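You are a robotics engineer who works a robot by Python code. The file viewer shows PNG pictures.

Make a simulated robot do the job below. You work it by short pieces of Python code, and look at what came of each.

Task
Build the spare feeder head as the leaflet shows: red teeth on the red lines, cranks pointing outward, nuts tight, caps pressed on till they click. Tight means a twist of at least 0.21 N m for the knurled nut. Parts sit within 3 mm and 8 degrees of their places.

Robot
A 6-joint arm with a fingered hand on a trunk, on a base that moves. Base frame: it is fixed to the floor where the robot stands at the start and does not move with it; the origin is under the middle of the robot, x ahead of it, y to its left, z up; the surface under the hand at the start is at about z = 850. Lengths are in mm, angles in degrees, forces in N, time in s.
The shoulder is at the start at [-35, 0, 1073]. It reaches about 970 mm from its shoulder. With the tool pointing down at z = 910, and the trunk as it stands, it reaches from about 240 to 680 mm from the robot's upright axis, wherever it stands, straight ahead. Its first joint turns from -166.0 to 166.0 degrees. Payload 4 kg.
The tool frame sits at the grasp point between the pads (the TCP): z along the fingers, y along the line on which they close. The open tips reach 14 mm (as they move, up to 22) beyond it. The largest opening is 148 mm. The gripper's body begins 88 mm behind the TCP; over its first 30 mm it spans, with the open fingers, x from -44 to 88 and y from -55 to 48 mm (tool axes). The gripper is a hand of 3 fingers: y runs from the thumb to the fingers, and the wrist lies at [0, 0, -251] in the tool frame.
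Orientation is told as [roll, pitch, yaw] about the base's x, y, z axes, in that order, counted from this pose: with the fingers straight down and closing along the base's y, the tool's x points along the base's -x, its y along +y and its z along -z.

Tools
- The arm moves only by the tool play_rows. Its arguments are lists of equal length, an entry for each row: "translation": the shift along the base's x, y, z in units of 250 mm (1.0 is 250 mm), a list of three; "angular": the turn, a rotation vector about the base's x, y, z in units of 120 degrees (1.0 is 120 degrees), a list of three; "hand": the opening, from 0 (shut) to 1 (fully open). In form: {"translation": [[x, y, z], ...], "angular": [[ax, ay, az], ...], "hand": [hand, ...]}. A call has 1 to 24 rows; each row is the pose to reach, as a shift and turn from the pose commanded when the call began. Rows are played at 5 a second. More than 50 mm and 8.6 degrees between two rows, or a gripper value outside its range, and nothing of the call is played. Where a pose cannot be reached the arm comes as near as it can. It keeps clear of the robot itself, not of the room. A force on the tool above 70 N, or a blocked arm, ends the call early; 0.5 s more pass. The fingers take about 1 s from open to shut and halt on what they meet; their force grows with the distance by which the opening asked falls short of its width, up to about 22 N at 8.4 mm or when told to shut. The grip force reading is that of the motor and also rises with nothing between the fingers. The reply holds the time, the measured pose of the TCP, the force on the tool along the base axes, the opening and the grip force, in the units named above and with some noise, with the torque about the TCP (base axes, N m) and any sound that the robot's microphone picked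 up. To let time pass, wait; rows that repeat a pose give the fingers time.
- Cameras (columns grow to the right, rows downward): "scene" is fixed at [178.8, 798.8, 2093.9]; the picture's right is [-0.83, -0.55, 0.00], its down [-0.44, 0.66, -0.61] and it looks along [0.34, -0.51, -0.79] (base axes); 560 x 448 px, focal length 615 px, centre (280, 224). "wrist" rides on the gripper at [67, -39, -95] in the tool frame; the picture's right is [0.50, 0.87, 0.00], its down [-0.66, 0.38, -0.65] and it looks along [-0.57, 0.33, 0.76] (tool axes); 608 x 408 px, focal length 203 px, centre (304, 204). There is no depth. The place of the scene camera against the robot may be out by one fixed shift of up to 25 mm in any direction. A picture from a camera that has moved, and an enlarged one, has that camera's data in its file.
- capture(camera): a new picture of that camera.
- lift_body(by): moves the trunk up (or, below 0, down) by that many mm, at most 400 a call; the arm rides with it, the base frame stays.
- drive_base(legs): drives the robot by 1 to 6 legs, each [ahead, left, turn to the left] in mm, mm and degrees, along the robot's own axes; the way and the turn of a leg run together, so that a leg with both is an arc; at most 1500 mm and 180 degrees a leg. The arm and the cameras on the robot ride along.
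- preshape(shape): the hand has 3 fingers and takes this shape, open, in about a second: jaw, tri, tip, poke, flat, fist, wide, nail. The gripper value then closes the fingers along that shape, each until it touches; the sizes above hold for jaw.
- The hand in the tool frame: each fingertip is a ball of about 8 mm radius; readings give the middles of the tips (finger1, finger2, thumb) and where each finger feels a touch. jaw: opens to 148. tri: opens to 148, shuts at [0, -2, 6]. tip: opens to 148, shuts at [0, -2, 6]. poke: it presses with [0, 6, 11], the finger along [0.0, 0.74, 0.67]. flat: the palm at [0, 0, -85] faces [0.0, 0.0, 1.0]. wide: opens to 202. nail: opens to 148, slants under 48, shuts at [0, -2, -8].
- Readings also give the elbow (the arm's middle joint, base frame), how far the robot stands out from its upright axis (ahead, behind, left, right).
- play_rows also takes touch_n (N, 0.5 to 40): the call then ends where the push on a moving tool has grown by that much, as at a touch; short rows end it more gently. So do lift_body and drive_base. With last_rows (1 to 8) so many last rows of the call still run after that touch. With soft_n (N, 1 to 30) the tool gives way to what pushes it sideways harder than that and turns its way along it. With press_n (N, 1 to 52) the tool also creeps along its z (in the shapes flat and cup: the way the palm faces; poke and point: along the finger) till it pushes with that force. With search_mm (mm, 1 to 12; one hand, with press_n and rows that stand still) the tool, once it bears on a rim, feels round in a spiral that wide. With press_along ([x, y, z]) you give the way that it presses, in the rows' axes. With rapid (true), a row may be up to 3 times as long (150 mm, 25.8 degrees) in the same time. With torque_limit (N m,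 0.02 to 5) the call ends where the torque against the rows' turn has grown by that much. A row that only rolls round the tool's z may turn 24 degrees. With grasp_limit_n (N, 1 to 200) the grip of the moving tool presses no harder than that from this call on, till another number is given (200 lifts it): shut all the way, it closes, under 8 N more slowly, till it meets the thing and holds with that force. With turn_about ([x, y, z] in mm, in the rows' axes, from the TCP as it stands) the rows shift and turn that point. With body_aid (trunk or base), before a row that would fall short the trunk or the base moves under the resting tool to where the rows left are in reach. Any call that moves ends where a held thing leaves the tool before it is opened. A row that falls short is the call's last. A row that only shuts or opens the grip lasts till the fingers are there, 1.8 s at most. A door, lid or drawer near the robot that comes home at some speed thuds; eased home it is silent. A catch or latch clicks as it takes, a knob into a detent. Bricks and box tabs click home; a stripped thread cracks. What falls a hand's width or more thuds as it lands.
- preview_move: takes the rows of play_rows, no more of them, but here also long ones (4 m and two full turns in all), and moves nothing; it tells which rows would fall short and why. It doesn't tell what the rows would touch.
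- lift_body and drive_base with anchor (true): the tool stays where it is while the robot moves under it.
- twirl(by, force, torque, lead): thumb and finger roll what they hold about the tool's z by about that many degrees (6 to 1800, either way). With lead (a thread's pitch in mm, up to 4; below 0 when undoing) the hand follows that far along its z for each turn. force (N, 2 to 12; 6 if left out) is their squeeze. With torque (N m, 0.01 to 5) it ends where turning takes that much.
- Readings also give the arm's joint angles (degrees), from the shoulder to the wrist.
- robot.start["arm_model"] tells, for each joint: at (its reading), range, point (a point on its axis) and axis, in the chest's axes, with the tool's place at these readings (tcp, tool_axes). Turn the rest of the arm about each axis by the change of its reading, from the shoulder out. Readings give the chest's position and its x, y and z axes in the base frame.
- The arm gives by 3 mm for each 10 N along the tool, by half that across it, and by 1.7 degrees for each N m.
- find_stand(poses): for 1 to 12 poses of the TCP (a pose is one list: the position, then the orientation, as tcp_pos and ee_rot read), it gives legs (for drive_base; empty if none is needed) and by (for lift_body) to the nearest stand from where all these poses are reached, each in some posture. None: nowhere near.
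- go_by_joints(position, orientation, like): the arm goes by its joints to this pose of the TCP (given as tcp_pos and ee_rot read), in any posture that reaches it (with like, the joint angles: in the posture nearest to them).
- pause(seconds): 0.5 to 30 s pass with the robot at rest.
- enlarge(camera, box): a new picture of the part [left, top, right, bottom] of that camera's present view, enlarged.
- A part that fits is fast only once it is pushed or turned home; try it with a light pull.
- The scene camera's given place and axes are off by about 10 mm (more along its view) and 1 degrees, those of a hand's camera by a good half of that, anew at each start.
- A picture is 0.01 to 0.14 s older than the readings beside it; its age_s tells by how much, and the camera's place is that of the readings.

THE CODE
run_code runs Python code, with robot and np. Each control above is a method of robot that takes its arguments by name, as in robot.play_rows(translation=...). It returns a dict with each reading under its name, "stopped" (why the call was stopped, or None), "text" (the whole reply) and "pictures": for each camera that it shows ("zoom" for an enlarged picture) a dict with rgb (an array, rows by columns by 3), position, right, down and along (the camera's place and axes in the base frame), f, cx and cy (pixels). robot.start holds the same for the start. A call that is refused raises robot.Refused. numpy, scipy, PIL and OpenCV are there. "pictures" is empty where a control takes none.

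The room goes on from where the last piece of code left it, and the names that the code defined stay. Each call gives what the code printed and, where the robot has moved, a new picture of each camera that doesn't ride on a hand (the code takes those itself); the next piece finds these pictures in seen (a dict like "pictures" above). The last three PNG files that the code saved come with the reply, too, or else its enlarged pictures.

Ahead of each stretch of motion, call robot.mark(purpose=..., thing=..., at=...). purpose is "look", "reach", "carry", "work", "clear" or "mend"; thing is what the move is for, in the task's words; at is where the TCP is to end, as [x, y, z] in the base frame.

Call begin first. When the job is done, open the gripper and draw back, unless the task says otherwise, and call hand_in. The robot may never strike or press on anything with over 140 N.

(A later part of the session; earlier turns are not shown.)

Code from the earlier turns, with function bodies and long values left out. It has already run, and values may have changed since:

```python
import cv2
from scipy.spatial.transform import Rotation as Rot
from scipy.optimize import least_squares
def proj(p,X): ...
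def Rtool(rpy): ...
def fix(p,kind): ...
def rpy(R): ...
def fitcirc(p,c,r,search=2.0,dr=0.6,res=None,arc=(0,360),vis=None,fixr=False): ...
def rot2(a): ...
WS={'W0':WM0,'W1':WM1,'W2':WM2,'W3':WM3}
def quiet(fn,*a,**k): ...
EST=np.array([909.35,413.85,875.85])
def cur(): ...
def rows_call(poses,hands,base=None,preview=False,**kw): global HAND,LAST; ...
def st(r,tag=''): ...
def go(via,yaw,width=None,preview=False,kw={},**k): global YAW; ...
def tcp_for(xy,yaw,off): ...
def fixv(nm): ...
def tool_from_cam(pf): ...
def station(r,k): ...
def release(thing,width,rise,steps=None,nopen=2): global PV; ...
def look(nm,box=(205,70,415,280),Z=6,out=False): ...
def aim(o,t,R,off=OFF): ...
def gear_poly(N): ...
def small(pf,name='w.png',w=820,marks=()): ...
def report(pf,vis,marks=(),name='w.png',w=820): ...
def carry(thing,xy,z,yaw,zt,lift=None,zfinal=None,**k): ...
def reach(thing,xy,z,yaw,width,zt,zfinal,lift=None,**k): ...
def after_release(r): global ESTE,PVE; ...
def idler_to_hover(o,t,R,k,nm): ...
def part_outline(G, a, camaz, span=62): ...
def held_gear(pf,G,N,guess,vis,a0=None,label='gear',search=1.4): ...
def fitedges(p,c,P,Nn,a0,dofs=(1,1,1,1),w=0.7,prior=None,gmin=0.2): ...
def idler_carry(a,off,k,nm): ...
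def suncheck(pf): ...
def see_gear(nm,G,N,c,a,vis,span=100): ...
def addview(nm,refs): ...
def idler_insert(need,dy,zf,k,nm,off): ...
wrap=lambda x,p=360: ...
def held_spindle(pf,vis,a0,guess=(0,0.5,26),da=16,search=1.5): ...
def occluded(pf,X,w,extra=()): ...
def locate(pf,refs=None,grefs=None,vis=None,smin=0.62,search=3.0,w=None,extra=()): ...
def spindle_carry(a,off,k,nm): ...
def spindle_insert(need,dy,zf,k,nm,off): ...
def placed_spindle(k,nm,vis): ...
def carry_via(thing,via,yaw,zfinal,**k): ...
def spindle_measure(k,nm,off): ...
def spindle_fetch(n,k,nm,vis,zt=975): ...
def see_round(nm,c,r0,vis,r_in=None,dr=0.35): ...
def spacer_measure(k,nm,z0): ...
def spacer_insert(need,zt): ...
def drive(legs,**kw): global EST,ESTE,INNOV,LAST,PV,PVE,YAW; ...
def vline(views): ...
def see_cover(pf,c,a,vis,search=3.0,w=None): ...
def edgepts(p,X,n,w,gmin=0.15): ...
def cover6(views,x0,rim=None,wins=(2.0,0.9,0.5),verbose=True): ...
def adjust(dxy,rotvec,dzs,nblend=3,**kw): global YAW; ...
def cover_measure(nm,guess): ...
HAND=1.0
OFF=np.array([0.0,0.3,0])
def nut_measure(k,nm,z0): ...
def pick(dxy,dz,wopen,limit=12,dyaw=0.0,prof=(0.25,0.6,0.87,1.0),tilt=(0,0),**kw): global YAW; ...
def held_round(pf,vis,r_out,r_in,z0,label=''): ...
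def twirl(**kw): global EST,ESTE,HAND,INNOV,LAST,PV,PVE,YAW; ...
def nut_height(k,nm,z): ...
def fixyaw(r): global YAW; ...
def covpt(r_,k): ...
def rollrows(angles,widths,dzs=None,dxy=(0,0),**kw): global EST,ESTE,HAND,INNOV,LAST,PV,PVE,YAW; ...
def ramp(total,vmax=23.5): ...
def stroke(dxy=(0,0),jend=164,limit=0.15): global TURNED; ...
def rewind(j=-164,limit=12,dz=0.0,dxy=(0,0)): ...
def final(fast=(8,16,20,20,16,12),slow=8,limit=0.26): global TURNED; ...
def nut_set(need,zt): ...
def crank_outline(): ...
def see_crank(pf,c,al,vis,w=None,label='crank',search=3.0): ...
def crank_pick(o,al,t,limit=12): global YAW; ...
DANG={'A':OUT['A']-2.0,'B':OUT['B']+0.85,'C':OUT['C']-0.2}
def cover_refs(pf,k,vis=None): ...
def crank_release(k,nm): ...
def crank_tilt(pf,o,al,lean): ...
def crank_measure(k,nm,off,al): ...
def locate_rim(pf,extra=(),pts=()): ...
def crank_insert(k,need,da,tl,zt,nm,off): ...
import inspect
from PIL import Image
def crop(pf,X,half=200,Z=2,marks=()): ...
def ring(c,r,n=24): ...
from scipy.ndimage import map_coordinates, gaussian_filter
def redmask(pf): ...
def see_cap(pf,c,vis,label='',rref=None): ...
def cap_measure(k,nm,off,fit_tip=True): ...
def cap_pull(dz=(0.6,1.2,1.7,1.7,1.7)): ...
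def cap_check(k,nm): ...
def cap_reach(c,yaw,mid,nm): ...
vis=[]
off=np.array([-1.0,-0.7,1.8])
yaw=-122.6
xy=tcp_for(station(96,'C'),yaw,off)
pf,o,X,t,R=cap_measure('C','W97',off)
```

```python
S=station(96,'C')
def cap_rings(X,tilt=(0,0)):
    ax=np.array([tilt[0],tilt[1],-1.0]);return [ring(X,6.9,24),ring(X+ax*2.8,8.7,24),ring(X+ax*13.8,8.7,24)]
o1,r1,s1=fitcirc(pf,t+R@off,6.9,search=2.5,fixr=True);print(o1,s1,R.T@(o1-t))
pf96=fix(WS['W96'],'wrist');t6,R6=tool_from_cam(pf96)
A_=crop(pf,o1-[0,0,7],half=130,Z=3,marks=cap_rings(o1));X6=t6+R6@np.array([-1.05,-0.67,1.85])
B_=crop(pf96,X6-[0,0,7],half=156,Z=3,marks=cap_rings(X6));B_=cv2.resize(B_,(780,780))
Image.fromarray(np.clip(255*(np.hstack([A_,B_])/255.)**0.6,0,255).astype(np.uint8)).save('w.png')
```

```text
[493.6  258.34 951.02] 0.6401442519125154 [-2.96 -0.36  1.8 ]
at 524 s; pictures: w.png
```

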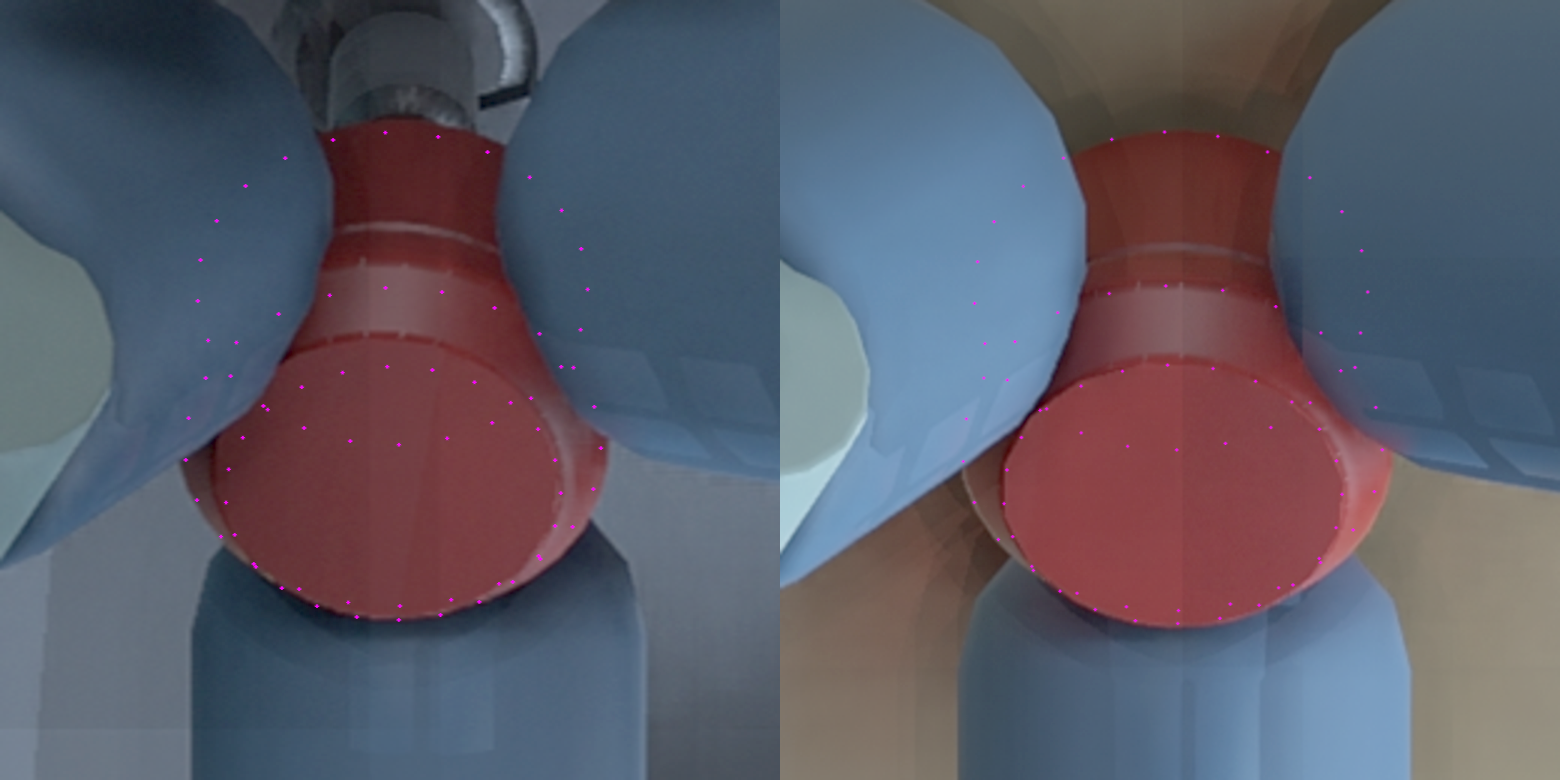

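```python
CAPM=dict(rt=6.93,rc=8.7,zc=2.8,rb=8.7,zb=13.8)
def cap_pts(x,pf,m=CAPM):
    X=np.array(x[:3]);Q=Rot.from_rotvec([x[3],x[4],0],degrees=True).as_matrix();d=pf['position']-X;az=np.arctan2(d[1],d[0]);out=[]
    for r_,z_,angs in ((m['rt'],0,np.r_[np.arange(-42,43,6),np.arange(72,289,6)]),(m['rc'],m['zc'],np.r_[np.arange(-20,21,4),np.arange(98,131,4),np.arange(230,263,4)]),(m['rb'],m['zb'],np.arange(-20,21,2.5))):
        a=az+np.radians(angs);n=np.c_[np.cos(a),np.sin(a),0*a];out.append((X+(r_*n+[0,0,-z_])@Q.T,X+((r_+0.3)*n+[0,0,-z_])@Q.T))
    return np.vstack([o_[0] for o_ in out]),np.vstack([o_[1] for o_ in out])
def cap_fit(pf,x0,zsig=1.0,m=CAPM,vis=None,label=''):
    c=np.array(proj(pf,x0[:3])).ravel();x0_,y0_=int(c[0]-220),int(c[1]-260);im=np.log(pf['rgb'][y0_:y0_+440,x0_:x0_+440].astype(float)+12);x=np.array(x0,float)
    for sg,wn in ((2.0,9),(1.4,5),(1.0,3)):
        gx=np.stack([gaussian_filter(im[...,k],sg,order=(0,1)) for k in range(3)]);gy=np.stack([gaussian_filter(im[...,k],sg,order=(1,0)) for k in range(3)])
        P,P2=cap_pts(x,pf,m);q=np.array(proj(pf,P));n=np.array(proj(pf,P2))-q;n/=np.linalg.norm(n,axis=1)[:,None];ss=np.arange(-wn,wn+0.01,0.2)
        U=q[:,None,:]+ss[None,:,None]*n[:,None,:]-[x0_+0.5,y0_+0.5]
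        g=np.sqrt(sum((map_coordinates(gx[k],[U[...,1],U[...,0]],order=1)*n[:,:1]+map_coordinates(gy[k],[U[...,1],U[...,0]],order=1)*n[:,1:])**2 for k in range(3)))
        i=(g*np.exp(-0.5*(ss/(wn*0.8))**2)).argmax(1);E=q+ss[i][:,None]*n;ok=(i>1)&(i<len(ss)-2)
        f=lambda y:np.r_[(((np.array(proj(pf,cap_pts(y,pf,m)[0]))-E)*n).sum(1)[ok])/0.7,(y[2]-x0[2])/zsig*3]
        s=least_squares(f,x,loss='cauchy');x=s.x
    Q=Rot.from_rotvec([x[3],x[4],0],degrees=True).as_matrix();bot=x[:3]+Q@[0,0,-m['zb']];t,R=tool_from_cam(pf)
    print(' ',label,'top',x[:3],'tilt',x[3:],'bottom',bot,'top in tool',R.T@(x[:3]-t),'med px',round(float(np.median(np.abs(s.fun)))*0.7,2))
    if vis is not None:
        h=int(130*pf['f']/1015);v=crop(pf,x[:3]-[0,0,7],half=h,Z=3,marks=[cap_pts(x,pf,m)[0]]);vis.append(cv2.resize(np.clip(255*(v/255.)**0.6,0,255).astype(np.uint8),(780,780)))
    return x,bot
vis=[];print(pf['f'],pf96['f'])
x6,b6=cap_fit(pf96,np.r_[X6,0,0],vis=vis,label='on table')
d=pf['position']-o1;d=d[:2]/np.linalg.norm(d[:2]);tl0=5*np.array([-d[1],d[0]])
x7,b7=cap_fit(pf,np.r_[o1+np.r_[d*0.5,0],tl0],vis=vis,label='hover')
Image.fromarray(np.hstack(vis)).save('w.png');print('need',S-b7[:2])
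for nm_,k_ in (('W90','A'),):
    p_=fix(WS[nm_],'wrist');t_,R_=tool_from_cam(p_);cap_fit(p_,np.r_[t_+R_@np.array([1.1,-1.4,1.7]),0,0],label='cap A hover')
```

```text
1015.0 1218.0
  on table top [ 355.03 -234.21  863.39] tilt [-0.32 -1.96] bottom [ 355.5  -234.28  849.6 ] top in tool [-0.37 -1.07  0.77] med px 0.37
  hover top [493.49 261.67 954.18] tilt [-4.06 -3.56] bottom [494.34 260.69 940.44] top in tool [-0.22 -2.24 -1.36] med px 0.43
need [-0.33  1.7 ]
  cap A hover top [616.24 151.19 953.7 ] tilt [-1.58  1.52] bottom [615.87 150.81 939.91] top in tool [ 1.18 -1.52  1.36] med px 0.31
at 524 s; pictures: w.png
```

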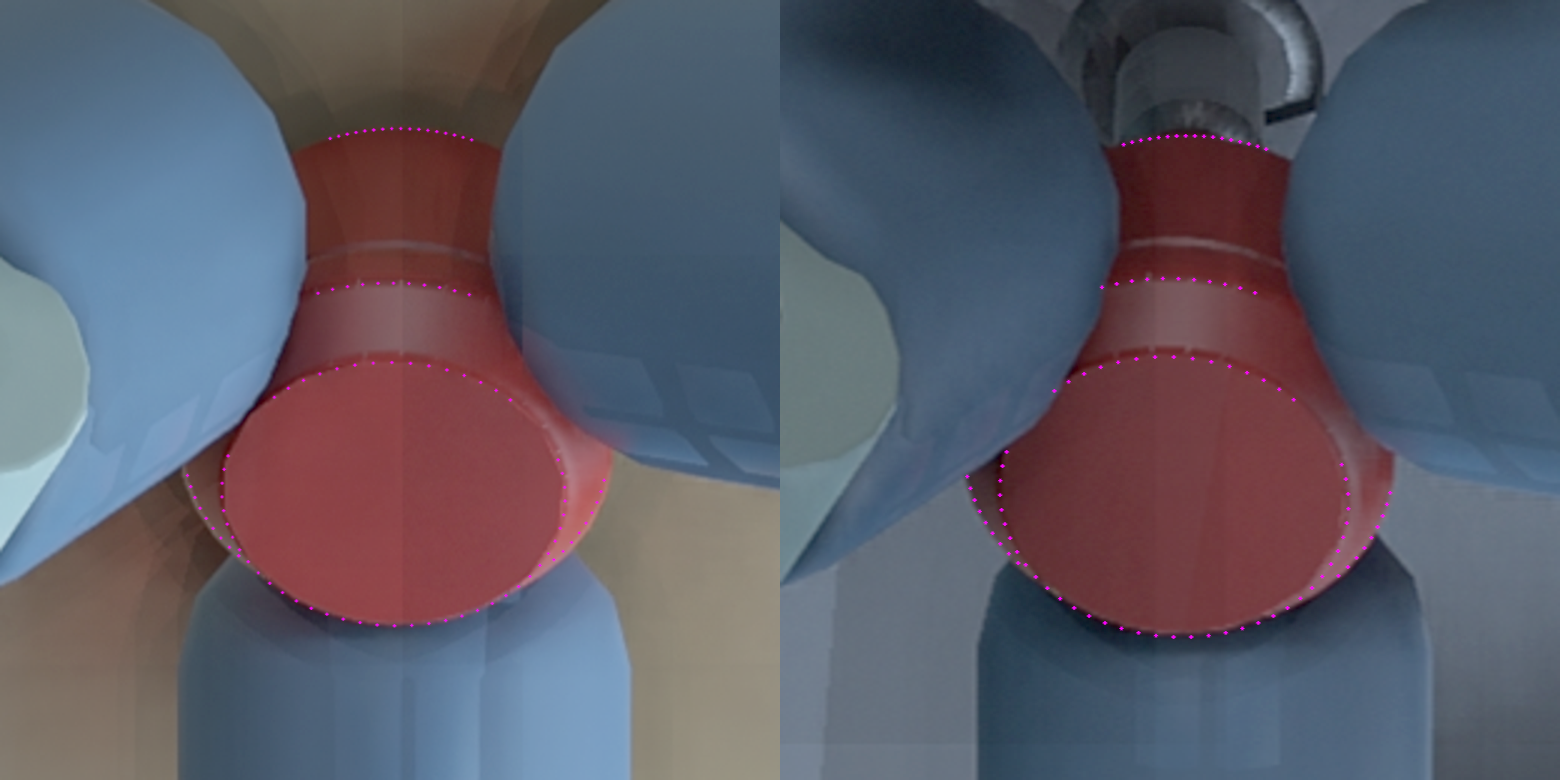

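```python
z0=EST[2]
r=adjust(np.array([0.4,1.5]),[3.4,3.1,0],[1.0,1.3,1.5,1.4,1.2,1,1,1,1,1,1,1,1,1,1],nblend=3,touch_n=4);print('down',z0-EST[2])
def cap_measure(k,nm,off,tilt=(0,0)):
    pf,t,R=look(nm,box=(70,0,540,300),Z=5);vis=[];hp=t+R@off;S=station(96,k);a_=DANG[k]
    po=np.r_[S+rot2(a_)@[34,0],925];ex=[(hp,hp+[0,0,-14],10),(np.r_[S,919],po-[0,0,6],14),(po,po+np.r_[rot2(a_)@[0,-8],30],16)]
    pf=locate(pf,extra=ex);pf=locate_rim(pf,ex);t,R=tool_from_cam(pf);print('tcp',t)
    best=None
    for dd in ([0,0,0],[1,0,0],[-1,0,0],[0,1,0],[0,-1,0]):
        (x,b),txt=quiet(cap_fit,pf,np.r_[t+R@(off+dd),tilt]);e=float(txt.split()[-1])
        if best is None or e<best[0]: best=(e,x)
    x,b=cap_fit(pf,best[1],vis=vis,label='held');print('need',S-b[:2],'bottom z',b[2])
    a=small(pf,w=820);Image.fromarray(np.hstack([a,cv2.resize(vis[0],(a.shape[0],a.shape[0]),interpolation=cv2.INTER_AREA)])).save('w.png');return pf,x,b,t,R
pf,x,b,t,R=cap_measure('C','W98',np.array([-0.6,-2.0,-0.8]))
```

```text
adjust t 527.1 | stop stopped in row 14: the force on the tool changed by as much as was asked; the commanded pose now lies on the row's line, as far along as the tool got | est [495.3  263.48 941.46] innov [-0.5  -1.07  4.44] rpy [  -4.61    1.16 -122.52] | F [0.6, 0.1, 1.3] T [-0.01, -0.01, 0.01] w 13.3 g 12.0 {'touch': [[6.9, 4.2, 5.0], [-9.5, 3.8, 4.2], [-0.7, -10.5, 5.5]]}
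down 11.96226792945015
locate [ 0.82 -0.88 -0.13 -0.12] {'knob': [0.06, 0.18], 'nutb': [0.0, -0.38], 'stB': [-0.03, 0.01]} {}
   rim fit [-0.1  -0.43 -0.33] n 94 med 0.034 sectors [0, 1, 2, 3, 4, 6]
tcp [495.73 261.94 940.87]
  held top [493.83 263.05 942.83] tilt [-0.51 -0.06] bottom [493.84 262.92 929.03] top in tool [-0.05 -2.35 -1.77] med px 0.38
need [ 0.17 -0.54] bottom z 929.0313288569897
at 527 s; pictures: scene, w.png
```

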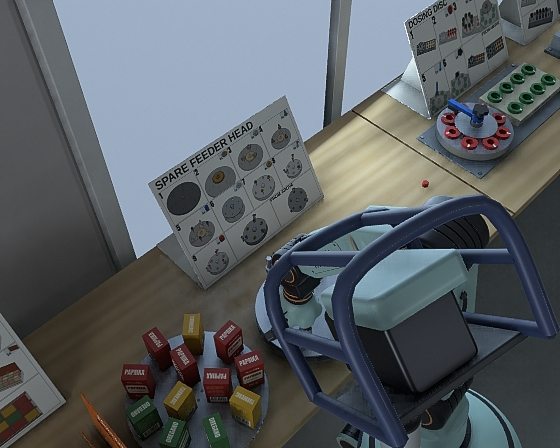

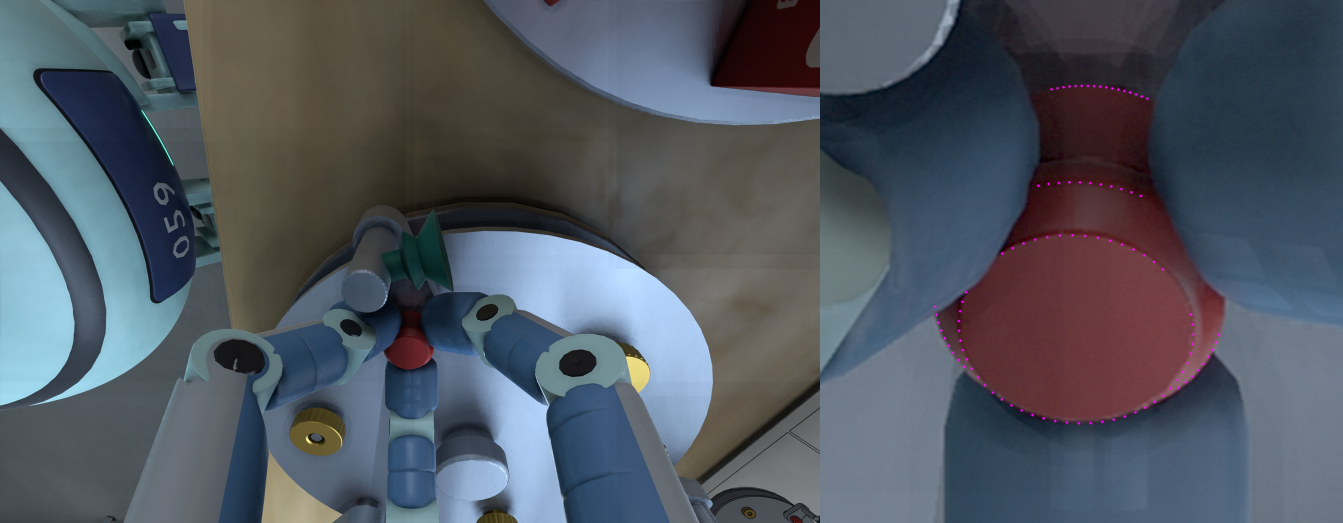

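```python
robot.mark(purpose='work',thing='cap',at=(EST-[0,0,3.3]).tolist());z0=EST[2]
r=adjust(np.array([0.,0.]),[0,0,0],[1.0,1.0,1.0,1.0,0.9,0.8,0.6],nblend=1,touch_n=13);print('down',z0-EST[2])
pf,x,b,t,R=cap_measure('C','W99',np.array([-0.3,-2.3,-1.5]))
```

```text
adjust t 528.9 | stop stopped in row 6: the force on the tool changed by as much as was asked; the commanded pose now lies on the row's line, as far along as the tool got | est [495.61 264.01 941.13] innov [0.64 1.04 5.97] rpy [  -4.37    1.12 -122.48] | F [-0.6, 0.5, 2.4] T [0.02, -0.03, 0.01] w 14.4 g 12.3 {'touch': [[5.5, 2.7, 4.7], [-8.7, 5.0, 7.1], [-0.1, -10.4, 4.6]]}
down 0.3323170301864593
locate [ 0.77 -2.31 -0.6  -0.17] {'knob': [0.09, 0.23], 'nutb': [-0.01, -0.28], 'stB': [-0.04, 0.01]} {}
   rim fit [ 0.15 -0.    0.05] n 91 med 0.034 sectors [0, 1, 2, 3, 4, 6]
tcp [496.41 262.12 940.43]
  held top [494.47 263.11 942.78] tilt [0.14 0.78] bottom [494.28 263.15 928.98] top in tool [-0.17 -2.33 -2.18] med px 0.39
need [-0.27 -0.76] bottom z 928.9790985679151
at 529 s; pictures: scene, w.png
```

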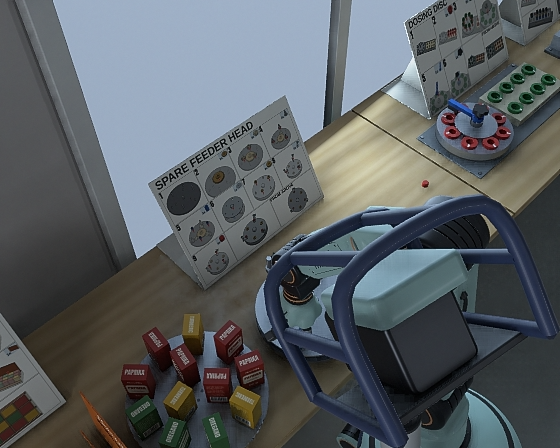

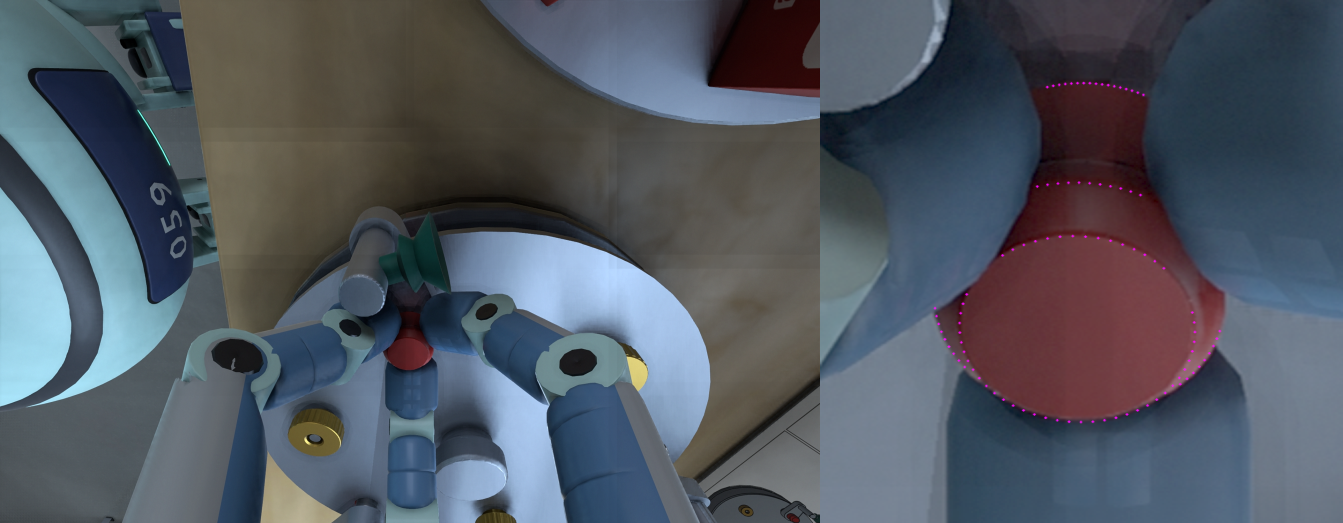

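```python
t0,R0=cur();tgt=t0+[-1.7,-0.1,5.1];robot.mark(purpose='mend',thing='cap',at=tgt.tolist())
R1=Rtool([0,0,-122.6]);Rm=Rot.from_rotvec(0.5*Rot.from_matrix(R1@R0.T).as_rotvec()).as_matrix()@R0
poses=[(t0,R0),(0.5*(t0+tgt),Rm),(tgt,R1),(tgt,R1),(tgt,R1)]
r=rows_call(poses,[24/148]*3+[0,0],(t0,R0),grasp_limit_n=12);YAW=-122.6;st(r,'regrip')
pf,x,b,t,R=cap_measure('C','W100',np.array([0,-0.8,3.0]))
```

```text
Traceback (most recent call last):
  File "code142", line 4, in <module>
    r=rows_call(poses,[24/148]*3+[0,0],(t0,R0),grasp_limit_n=12);YAW=-122.6;st(r,'regrip')
  File "code26", line 19, in rows_call
    r=robot.play_rows(translation=tr,angular=an,hand=list(map(float,hands)),**kw);LAST=r;HAND=hands[-1];LOG.append(r['text'])
Refused: row 2 steps farther than a row can; nothing moved
at 529 s; pictures: scene
```

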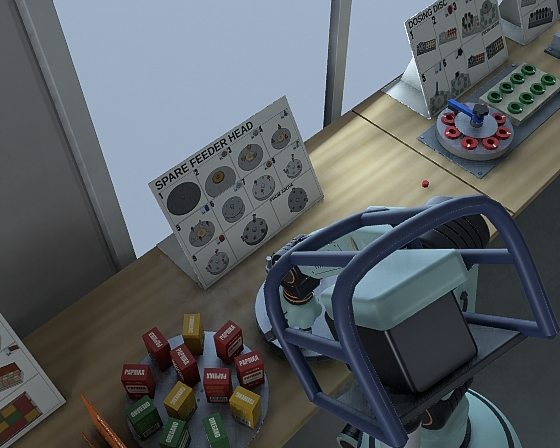

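```python
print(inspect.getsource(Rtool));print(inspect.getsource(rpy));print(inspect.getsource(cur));print(R0,R1,t0)
import types
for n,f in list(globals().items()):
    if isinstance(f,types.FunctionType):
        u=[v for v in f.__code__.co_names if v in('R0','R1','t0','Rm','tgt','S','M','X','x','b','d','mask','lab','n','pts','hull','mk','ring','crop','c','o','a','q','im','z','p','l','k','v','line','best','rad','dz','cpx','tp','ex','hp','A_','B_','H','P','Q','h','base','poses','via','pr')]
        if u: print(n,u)
Image.new('RGB',(8,8)).save('w.png')
```

```text
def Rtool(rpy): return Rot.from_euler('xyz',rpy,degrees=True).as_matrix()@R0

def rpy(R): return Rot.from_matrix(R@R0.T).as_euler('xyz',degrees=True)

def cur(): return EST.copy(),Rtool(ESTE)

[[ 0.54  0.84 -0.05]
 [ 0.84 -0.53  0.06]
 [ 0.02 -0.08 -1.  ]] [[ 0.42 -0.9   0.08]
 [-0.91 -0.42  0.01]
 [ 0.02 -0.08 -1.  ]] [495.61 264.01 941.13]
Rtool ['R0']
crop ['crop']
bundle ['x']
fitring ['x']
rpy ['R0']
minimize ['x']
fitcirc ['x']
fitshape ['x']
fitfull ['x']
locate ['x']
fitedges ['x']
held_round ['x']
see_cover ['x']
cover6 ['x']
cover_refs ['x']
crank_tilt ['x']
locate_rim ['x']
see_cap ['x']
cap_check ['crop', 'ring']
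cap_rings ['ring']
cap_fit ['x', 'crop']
at 529 s; pictures: w.png
```

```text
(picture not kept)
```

```python
R0=np.diag([-1.,1.,-1.])
ta,Ra=cur();print(rpy(Ra),Ra.round(2));tgt=ta+[-1.7,-0.1,5.1];robot.mark(purpose='mend',thing='cap',at=tgt.tolist())
Rb=Rtool([0,0,-122.6]);rv=Rot.from_matrix(Rb@Ra.T).as_rotvec();assert np.degrees(np.linalg.norm(rv))<6;Rm=Rot.from_rotvec(0.5*rv).as_matrix()@Ra
poses=[(ta,Ra),(0.5*(ta+tgt),Rm),(tgt,Rb),(tgt,Rb),(tgt,Rb)]
r=rows_call(poses,[24/148]*3+[0,0],(ta,Ra),grasp_limit_n=12);YAW=-122.6;st(r,'regrip')
pf,x,b,t,R=cap_measure('C','W100',np.array([0,-0.8,3.0]))
```

```text
[  -4.37    1.12 -122.48] [[ 0.54  0.84 -0.05]
 [ 0.84 -0.53  0.06]
 [ 0.02 -0.08 -1.  ]]
regrip t 531.5 | stop None | est [494.09 264.28 945.72] innov [ 0.5   1.05 -0.99] rpy [  -0.12    0.14 -122.79] | F [-0.9, 0.2, -0.8] T [0.03, 0.0, -0.03] w 12.3 g 8.0 {'mean force': [-0.17, -0.43, 0.23], 'touch': [[8.2, 4.8, 6.7], [-8.2, 4.6, 8.2], [-0.2, -8.2, 7.6]]}
   >> mean force: [-0.17, -0.43, 0.23]
locate [-0.59 -2.8   0.07  0.09] {'knob': [-0.12, 0.57], 'nutb': [-0.03, -0.25], 'stA': [-0.01, -0.1], 'stB': [0.08, 0.09]} {}
   rim fit [0.03 0.19 0.25] n 102 med 0.045 sectors [0, 1, 2, 3, 4, 6]
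tcp [493.88 262.74 945.58]
  held top [493.67 263.77 941.69] tilt [-2.32  0.06] bottom [493.65 263.21 927.91] top in tool [ 0.72 -0.72  3.89] med px 0.35
need [ 0.36 -0.83] bottom z 927.9054225077648
at 532 s; pictures: scene, w.png
```

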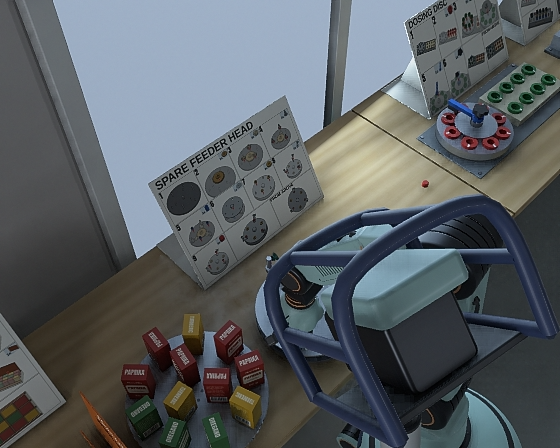

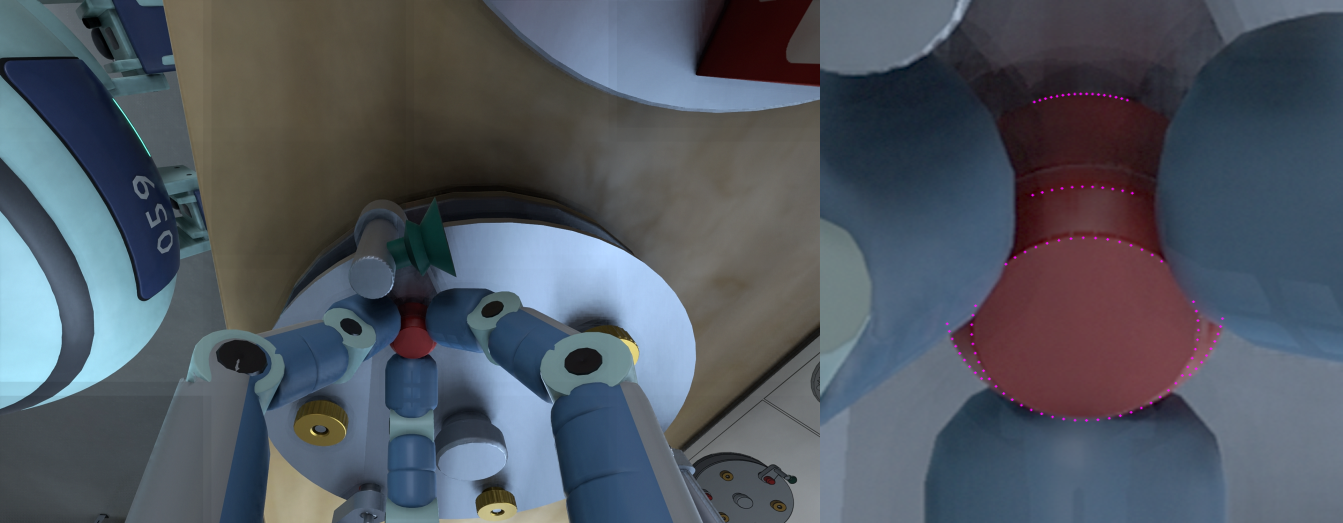

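```python
robot.mark(purpose='work',thing='cap',at=(EST-[0,0,2]).tolist());z0=EST[2]
r=adjust(np.array([0.,-0.3]),[0,0,0],[1.0,1.0,1.0,1.0,0.9,0.8],nblend=2,touch_n=13);print('down',z0-EST[2])
pf,x,b,t,R=cap_measure('C','W101',np.array([0.3,-0.6,4.2]))
```

```text
adjust t 533.0 | stop None | est [493.92 264.02 940.65] innov [-0.58  0.15  1.75] rpy [  -0.18    0.2  -122.85] | F [0.1, 0.9, 9.6] T [-0.01, 0.02, -0.04] w 14.0 g 12.0 {'touch': [[8.6, 5.3, 4.7], [-8.2, 4.7, 5.8], [-0.8, -7.7, 5.7]], 'heard': 'snap'}
   >> heard: snap
down 5.073615481459115
locate [ 0.72 -1.86  0.24 -0.06] {'knob': [-0.05, 0.62], 'nutb': [-0.06, -0.33], 'stA': [0.01, -0.03], 'stB': [0.04, 0.03]} {}
   rim fit [0.11 0.02 0.14] n 102 med 0.032 sectors [0, 1, 2, 3, 4, 6]
tcp [493.83 262.04 942.03]
  held top [493.89 262.85 940.28] tilt [0.17 0.24] bottom [493.83 262.89 926.48] top in tool [ 0.71 -0.38  1.75] med px 0.4
need [ 0.18 -0.5 ] bottom z 926.4837141979725
at 533 s; pictures: scene, w.png
```

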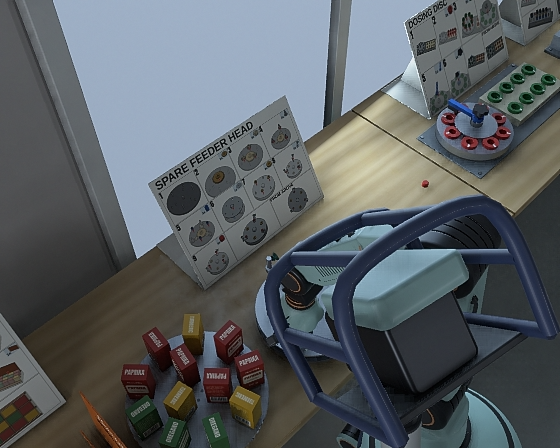

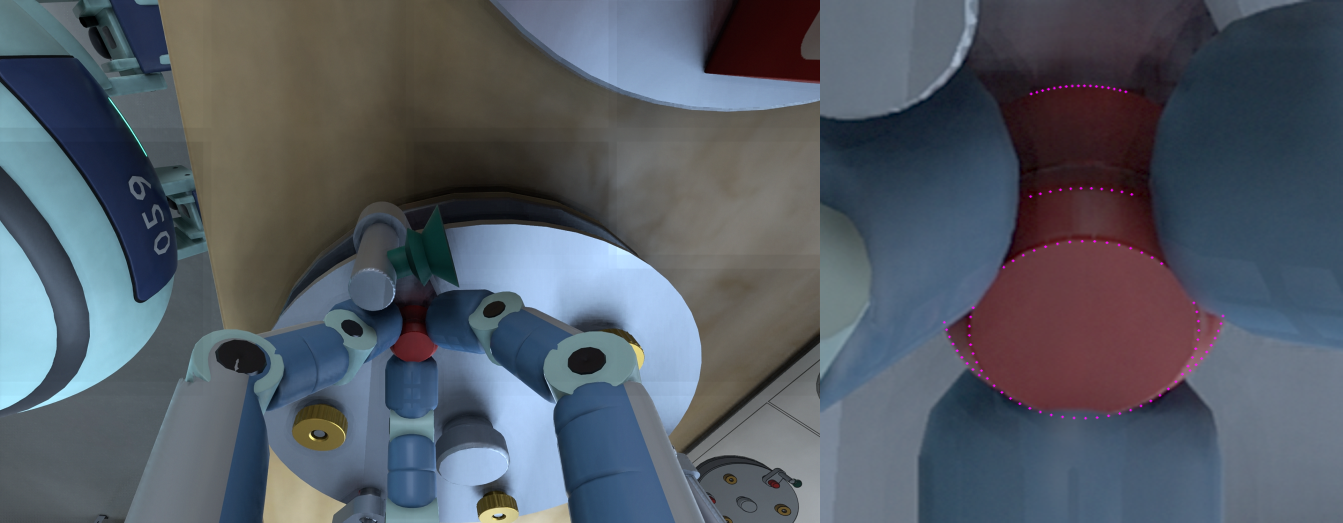

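```python
pfa=pf
r=cap_pull((1.8,3.6,4.9,5.4,5.4,5.4))
pf,x,b,t,R=cap_measure('C','W102',np.array([0.3,-0.6,2.5]))
S=station(96,'C')
Image.fromarray(np.hstack([np.clip(255*(crop(p_,np.r_[S,930],half=200,Z=2,marks=[ring(np.r_[S,925],8.7,24),ring(np.r_[S,939.3],6.9,24),ring(np.r_[S+rot2(DANG['C'])@[34,0],959],5.5,24)])/255.)**0.6,0,255).astype(np.uint8) for p_ in (pfa,pf)])).save('w.png')
```

```text
pull t 534.2 | stop None | est [493.84 263.69 945.66] innov [-0.32 -1.31 -1.33] rpy [  -0.21    0.21 -122.91] | F [-0.3, -0.2, 0.7] T [0.04, 0.0, -0.02] w 14.7 g 8.3 {'mean force': [0.21, 0.43, -0.2], 'touch': [[8.2, 5.8, 5.8], [-7.8, 4.5, 6.1], [0.1, -8.5, 6.7]]}
   >> mean force: [0.21, 0.43, -0.2]
locate [ 0.66  0.22 -0.46 -0.12] {'knob': [0.07, 0.16], 'nutb': [0.0, -0.16], 'stB': [-0.03, 0.0]} {}
   rim fit [-0.21 -1.09 -0.9 ] n 97 med 0.038 sectors [0, 1, 2, 3, 4, 6]
tcp [493.74 262.01 943.84]
  held top [493.64 262.85 940.27] tilt [-0.16 -1.1 ] bottom [493.91 262.81 926.47] top in tool [ 0.64 -0.53  3.58] med px 0.41
need [ 0.1  -0.43] bottom z 926.4707869930651
at 534 s; pictures: scene, w.png
```

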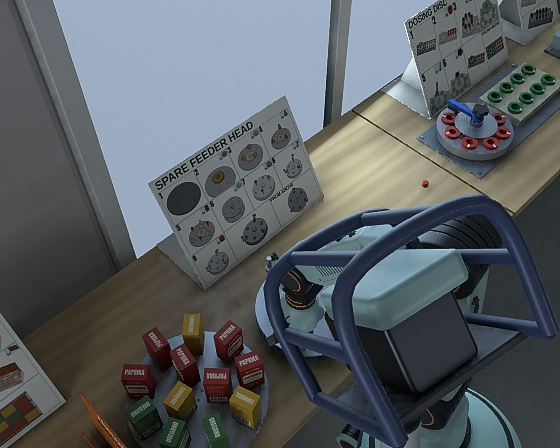

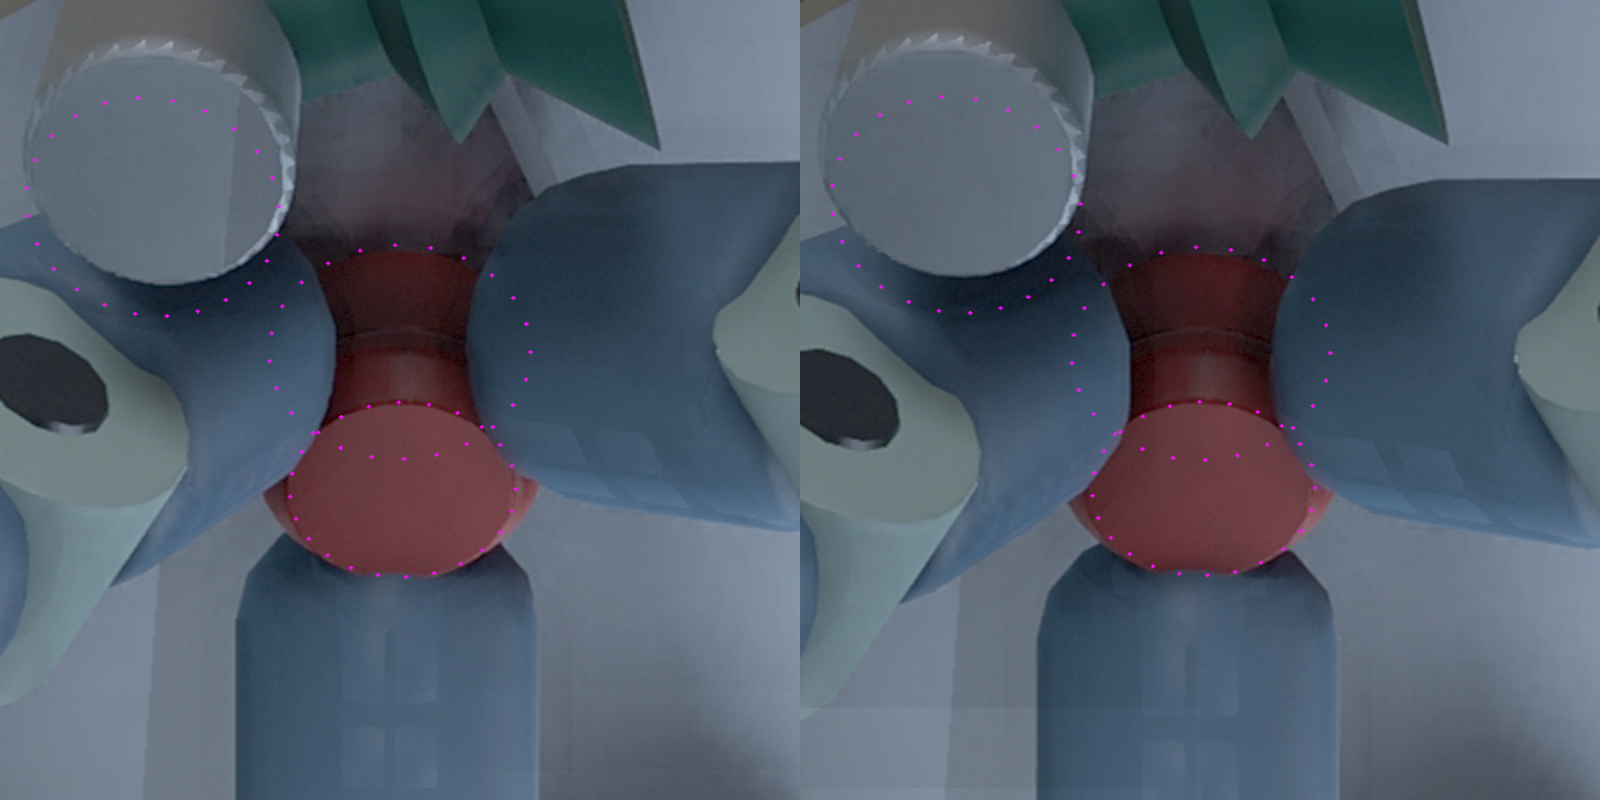

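```python
pfa=pf
r=cap_pull((1.0,1.8,2.2,2.2,2.2))
pf,x,b,t,R=cap_measure('C','W103',np.array([0.3,-0.6,4.0]))
Image.fromarray(np.hstack([np.clip(255*(crop(p_,np.r_[S,930],half=200,Z=2,marks=[ring(np.r_[S,925],8.7,24),ring(np.r_[S,939.3],6.9,24),ring(np.r_[S+rot2(DANG['C'])@[34,0],959],5.5,24)])/255.)**0.6,0,255).astype(np.uint8) for p_ in (pfa,pf)])).save('w.png')
```

```text
pull t 535.3 | stop None | est [493.73 263.77 947.51] innov [-0.5   0.33 -1.44] rpy [  -0.24    0.26 -122.94] | F [-0.5, 0.2, 0.7] T [-0.02, 0.0, 0.03] w 14.7 g 8.6 {'mean force': [-0.12, 0.32, 0.05], 'touch': [[7.1, 4.9, 6.7], [-7.8, 5.2, 7.2], [-0.4, -8.2, 7.3]]}
   >> mean force: [-0.12, 0.32, 0.05]
locate [-0.12 -2.35 -0.69  0.  ] {'knob': [-0.3, 0.43], 'nutb': [0.02, -0.24], 'nuta': [0.33, -0.63], 'stA': [-0.04, 0.01], 'stB': [0.03, 0.07]} {}
   rim fit [0.01 0.08 0.15] n 103 med 0.041 sectors [0, 1, 2, 3, 4, 6, 9]
tcp [493.1  261.72 946.12]
  held top [493.13 262.5  941.96] tilt [ 0.42 -0.88] bottom [493.35 262.6  928.16] top in tool [ 0.65 -0.37  4.16] med px 0.37
need [ 0.66 -0.22] bottom z 928.160138145399
at 535 s; pictures: scene, w.png
```

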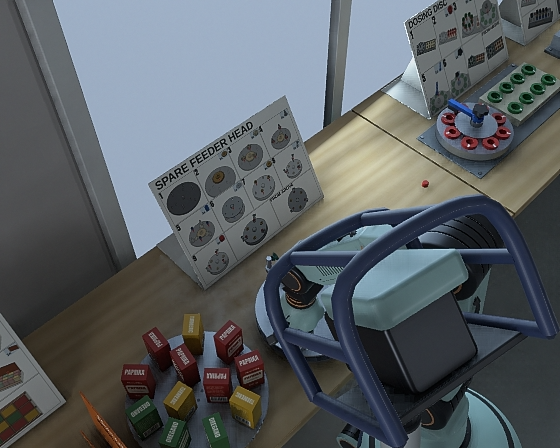

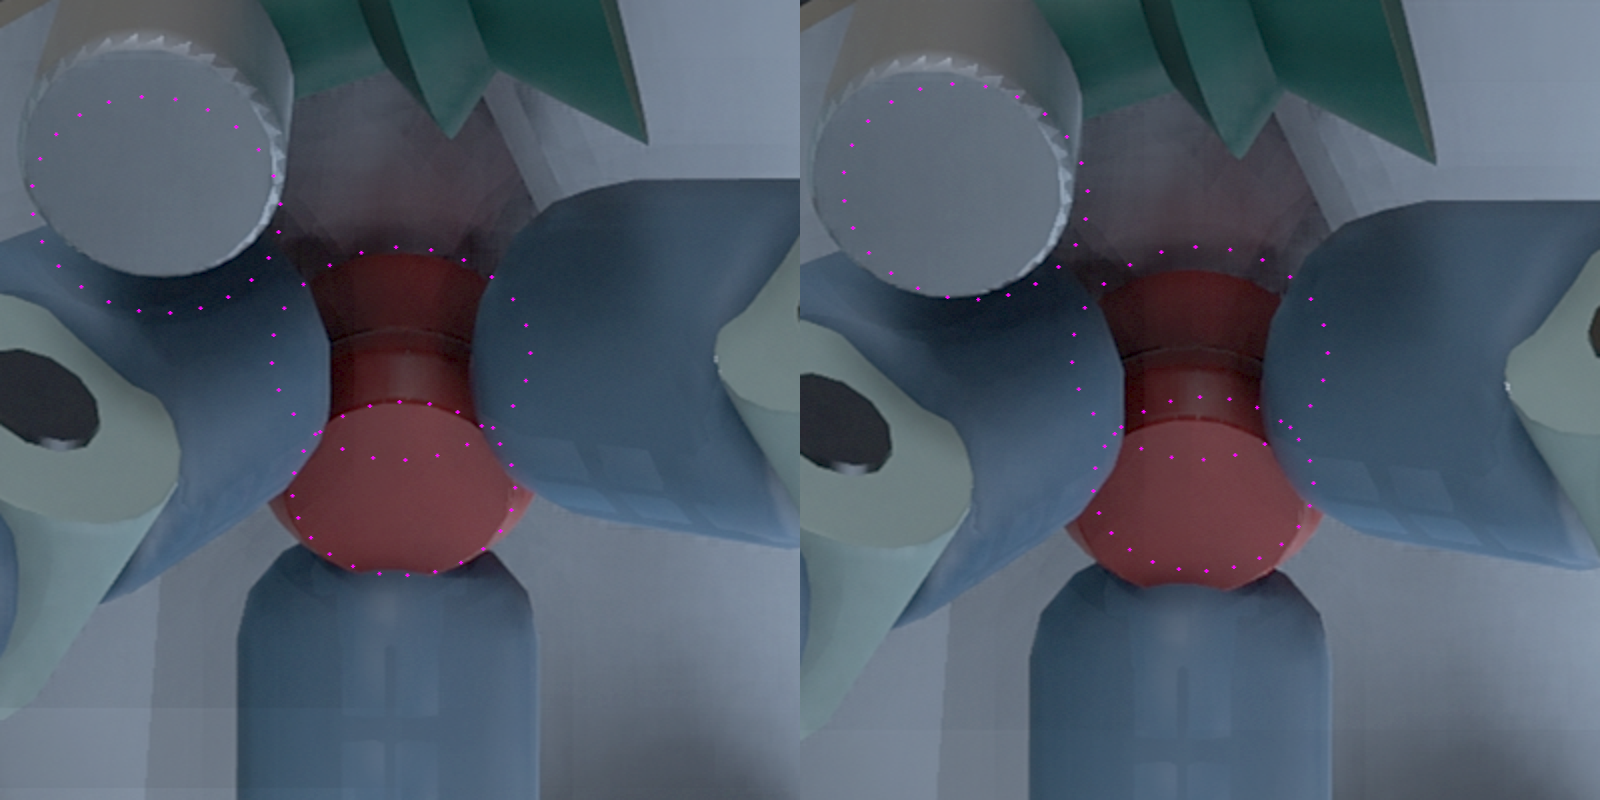

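```python
t,R=cur();robot.mark(purpose='work',thing='cap',at=(t+[0.4,0,-3]).tolist())
r=rows_call([(t+[0.4,0,z],R) for z in (-1.2,-2.5,-3.2)],[HAND]*3,(t,R));st(r,'seat')
pr=go([np.r_[EST[:2],978]],YAW,preview=True);assert 'every row' in pr['text']
r=release('cap',29,978-EST[2],steps=[0.1,0.38,0.75,1.0]);after_release(r)
pf=cap_check('C','W104')
```

```text
seat t 536.1 | stop None | est [493.94 263.72 944.43] innov [-0.9  -0.23  0.54] rpy [  -0.25    0.26 -122.96] | F [1.2, 1.3, 0.6] T [0.0, -0.04, -0.02] w 14.8 g 8.6 {'touch': [[7.7, 4.7, 7.1], [-8.0, 5.0, 6.2], [-0.5, -7.9, 7.9]]}
4 rows; every row is in reach
release t 538.3 | stop None | est [493.81 263.31 978.15] innov [-0.17 -0.55  0.21] rpy [  -0.23    0.27 -123.  ] | F [0.4, -0.1, 0.5] T [-0.04, 0.04, 0.02] w 28.8 g 0.0 
locate [-0.32 -1.96 -0.79  0.1 ] {'knob': [-0.41, 0.48], 'nutb': [0.09, -0.22], 'nuta': [0.33, -0.49], 'stA': [-0.07, -0.02], 'stB': [0.03, 0.11]} {}
   rim fit [0.23 0.05 0.23] n 92 med 0.039 sectors [0, 1, 2, 3, 4, 6, 7]
  placed r seen 6.946 n 92 at assumed z [494.15 261.94 939.  ] in tool [ 0.51  0.1  38.39] | by size [494.15 262.35 939.67] in tool [ 0.85 -0.12 37.72] tips [0.33 0.44]
   on the axis: [494.15 262.38 939.74] station [494.01 262.39]
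at 538 s; pictures: scene, w.png
```

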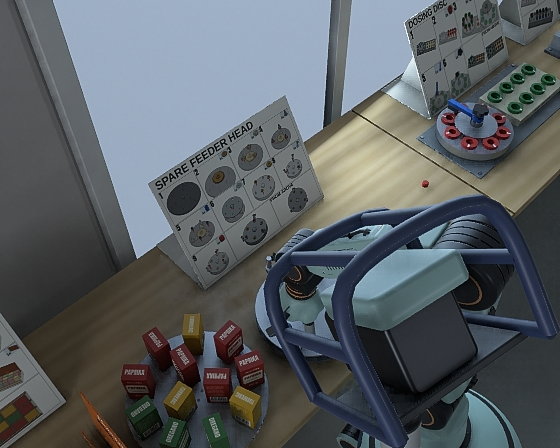

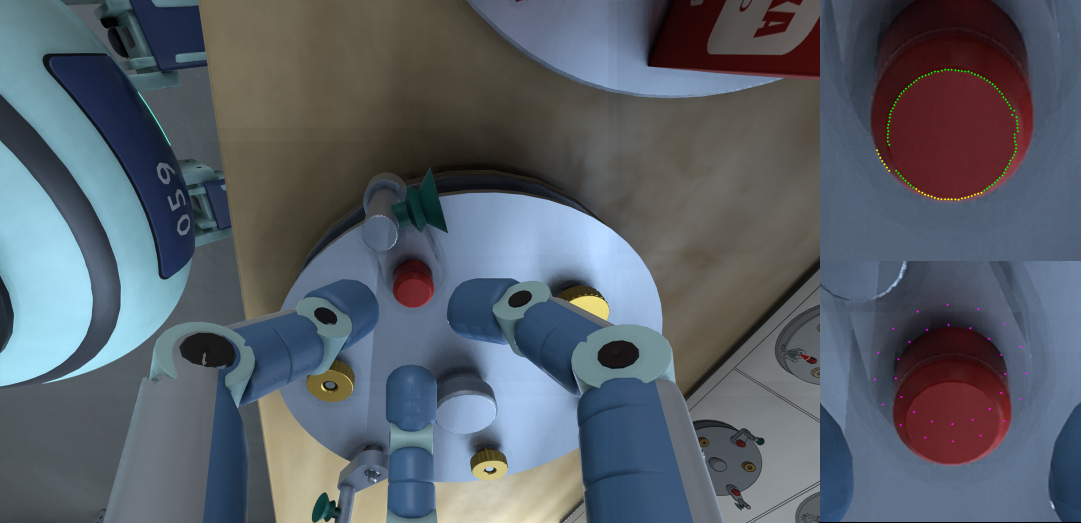

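```python
c=np.array([472.8,-355.0,863.5])
pr=go([np.r_[487,0,978],np.r_[c[:2],945],np.r_[c[:2],864]],-122.6,30,preview=True,rad=50);print(pr['text'][:600])
assert 'every row is in reach' in pr['text']
o,X,t,R,pf=cap_reach(c,-122.6,[np.r_[487,0,978]],'W105')
```

```text
19 rows; every row is in reach
every row is in reach
fingertips at the last pose, as now bent (base frame): [[493.0, -343.0, 858.0], [472.0, -377.0, 858.0], [455.0, -343.0, 858.0]]
19 rows; every row is in reach
go 19 rows t 542.4 | stop None | est [ 473.64 -354.84  892.49] innov [ 0.88  0.17 -0.54] rpy [  -0.08   -0.01 -122.65] | F [0.1, -1.3, -0.3] T [-0.04, -0.01, 0.0] w 28.8 g 0.1 
  hover r seen 6.948 n 96 at assumed z [ 472.63 -356.51  863.5 ] in tool [-1.68  0.59 29.37] | by size [ 472.64 -356.07  864.16] in tool [-1.3   0.36 28.71] tips [0.33 0.44]
aim [-0.7  -1.55] [-0.69 -1.11] tcp [ 473.08 -354.79  892.87]
at 542 s; pictures: scene, w.png
```

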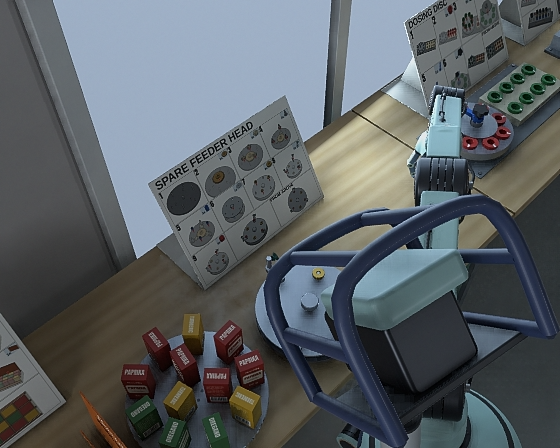

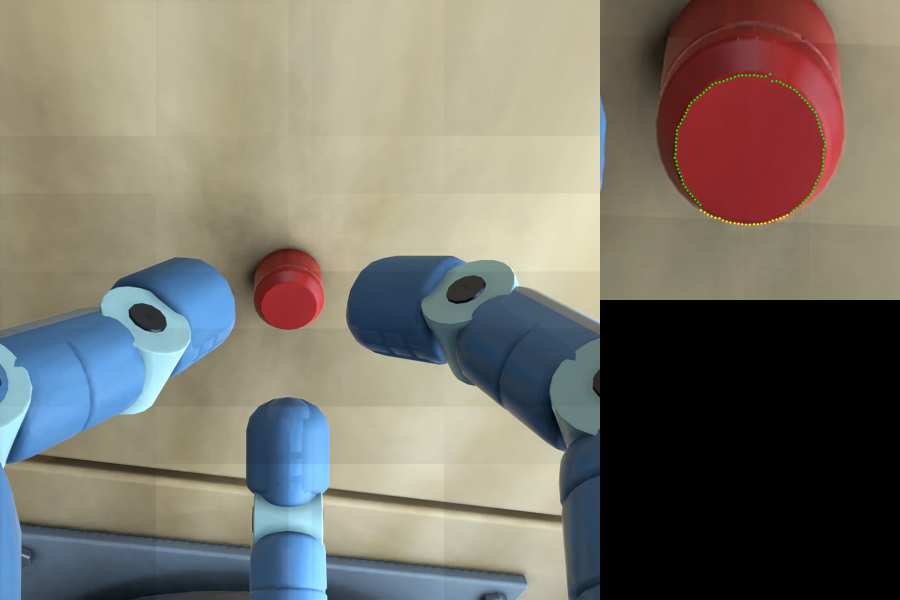

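```python
for nm_,c_ in (('W88',[457.5,-24.05,863.8]),('W95',[355.47,-234.16,863.5]),('W105',[472.63,-356.51,863.5])):
    p_=fix(WS[nm_],'wrist');x_,b_=cap_fit(p_,np.r_[c_,0,0],zsig=3,label=nm_)
p_=fix(WS['W89'],'wrist');cap_fit(p_,np.r_[455.3,-22.2,864.7,0,0],zsig=3,label='W89');cap_fit(pf96,np.r_[X6,0,0],zsig=3,label='W96')
Image.new('RGB',(8,8)).save('w.png')
```

```text
W88 top [457.73 -24.18 863.5 ] tilt [0.43 0.32] bottom [457.65 -24.07 849.7 ] top in tool [ 1.39 -0.59 28.8 ] med px 0.33
  W95 top [ 355.44 -234.45  863.14] tilt [0.45 0.54] bottom [ 355.31 -234.34  849.34] top in tool [ 0.09 -0.17 29.22] med px 0.31
  W105 top [ 472.68 -355.62  864.89] tilt [0.38 0.98] bottom [ 472.44 -355.52  851.09] top in tool [-0.9   0.14 27.98] med px 0.36
  W89 top [455.05 -22.07 865.21] tilt [-2.02 -0.59] bottom [455.19 -22.55 851.42] top in tool [ 1.41 -1.43  1.41] med px 0.3
  W96 top [ 355.03 -234.19  863.41] tilt [-0.33 -1.98] bottom [ 355.51 -234.27  849.62] top in tool [-0.35 -1.07  0.75] med px 0.37
at 542 s; pictures: w.png
```

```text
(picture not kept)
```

```python
r=pick(np.array([-0.5,-0.7]),-25.7,29,limit=12)
pf,t,R=look('W106');vis=[];o,rr,X=see_cap(pf,t+R@np.array([0.3,-0.8,2.5]),vis,'held');x,b=cap_fit(pf,np.r_[X,0,0],zsig=3,vis=vis);print(t);off=R.T@(x[:3]-t);report(pf,vis,w=700)
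```

```text
pick t 544.9 | stop None | est [ 473.27 -355.19  866.76] innov [ 0.25  0.68 -0.06] rpy [   0.     -0.05 -122.63] | F [-0.7, 0.2, -0.1] T [-0.01, 0.02, -0.02] w 12.6 g 11.8 {'mean force': [0.02, 0.07, -0.32], 'touch': [[8.0, 6.7, 6.6], [-8.7, 5.8, 6.2], [0.4, -6.1, 5.9]]}
   >> mean force: [0.02, 0.07, -0.32]
   tips [[13.0, 7.3, 5.1], [-12.8, 6.7, 5.0], [0.4, -10.8, 4.8]] (array([0.2 , 2.78]), np.float64(13.577593050443518))
  held r seen 6.892 n 70 at assumed z [ 474.93 -355.95  864.41] in tool [-0.21  2.23  2.5 ] | by size [ 474.93 -356.16  864.16] in tool [-0.39  2.35  2.75] tips [0.2  2.78]
   top [ 474.95 -355.67  864.67] tilt [ 1.53 -1.59] bottom [ 475.33 -355.3   850.88] top in tool [0.03 2.1  2.23] med px 0.27
[ 473.16 -354.57  866.91]
at 545 s; pictures: scene, w.png
```

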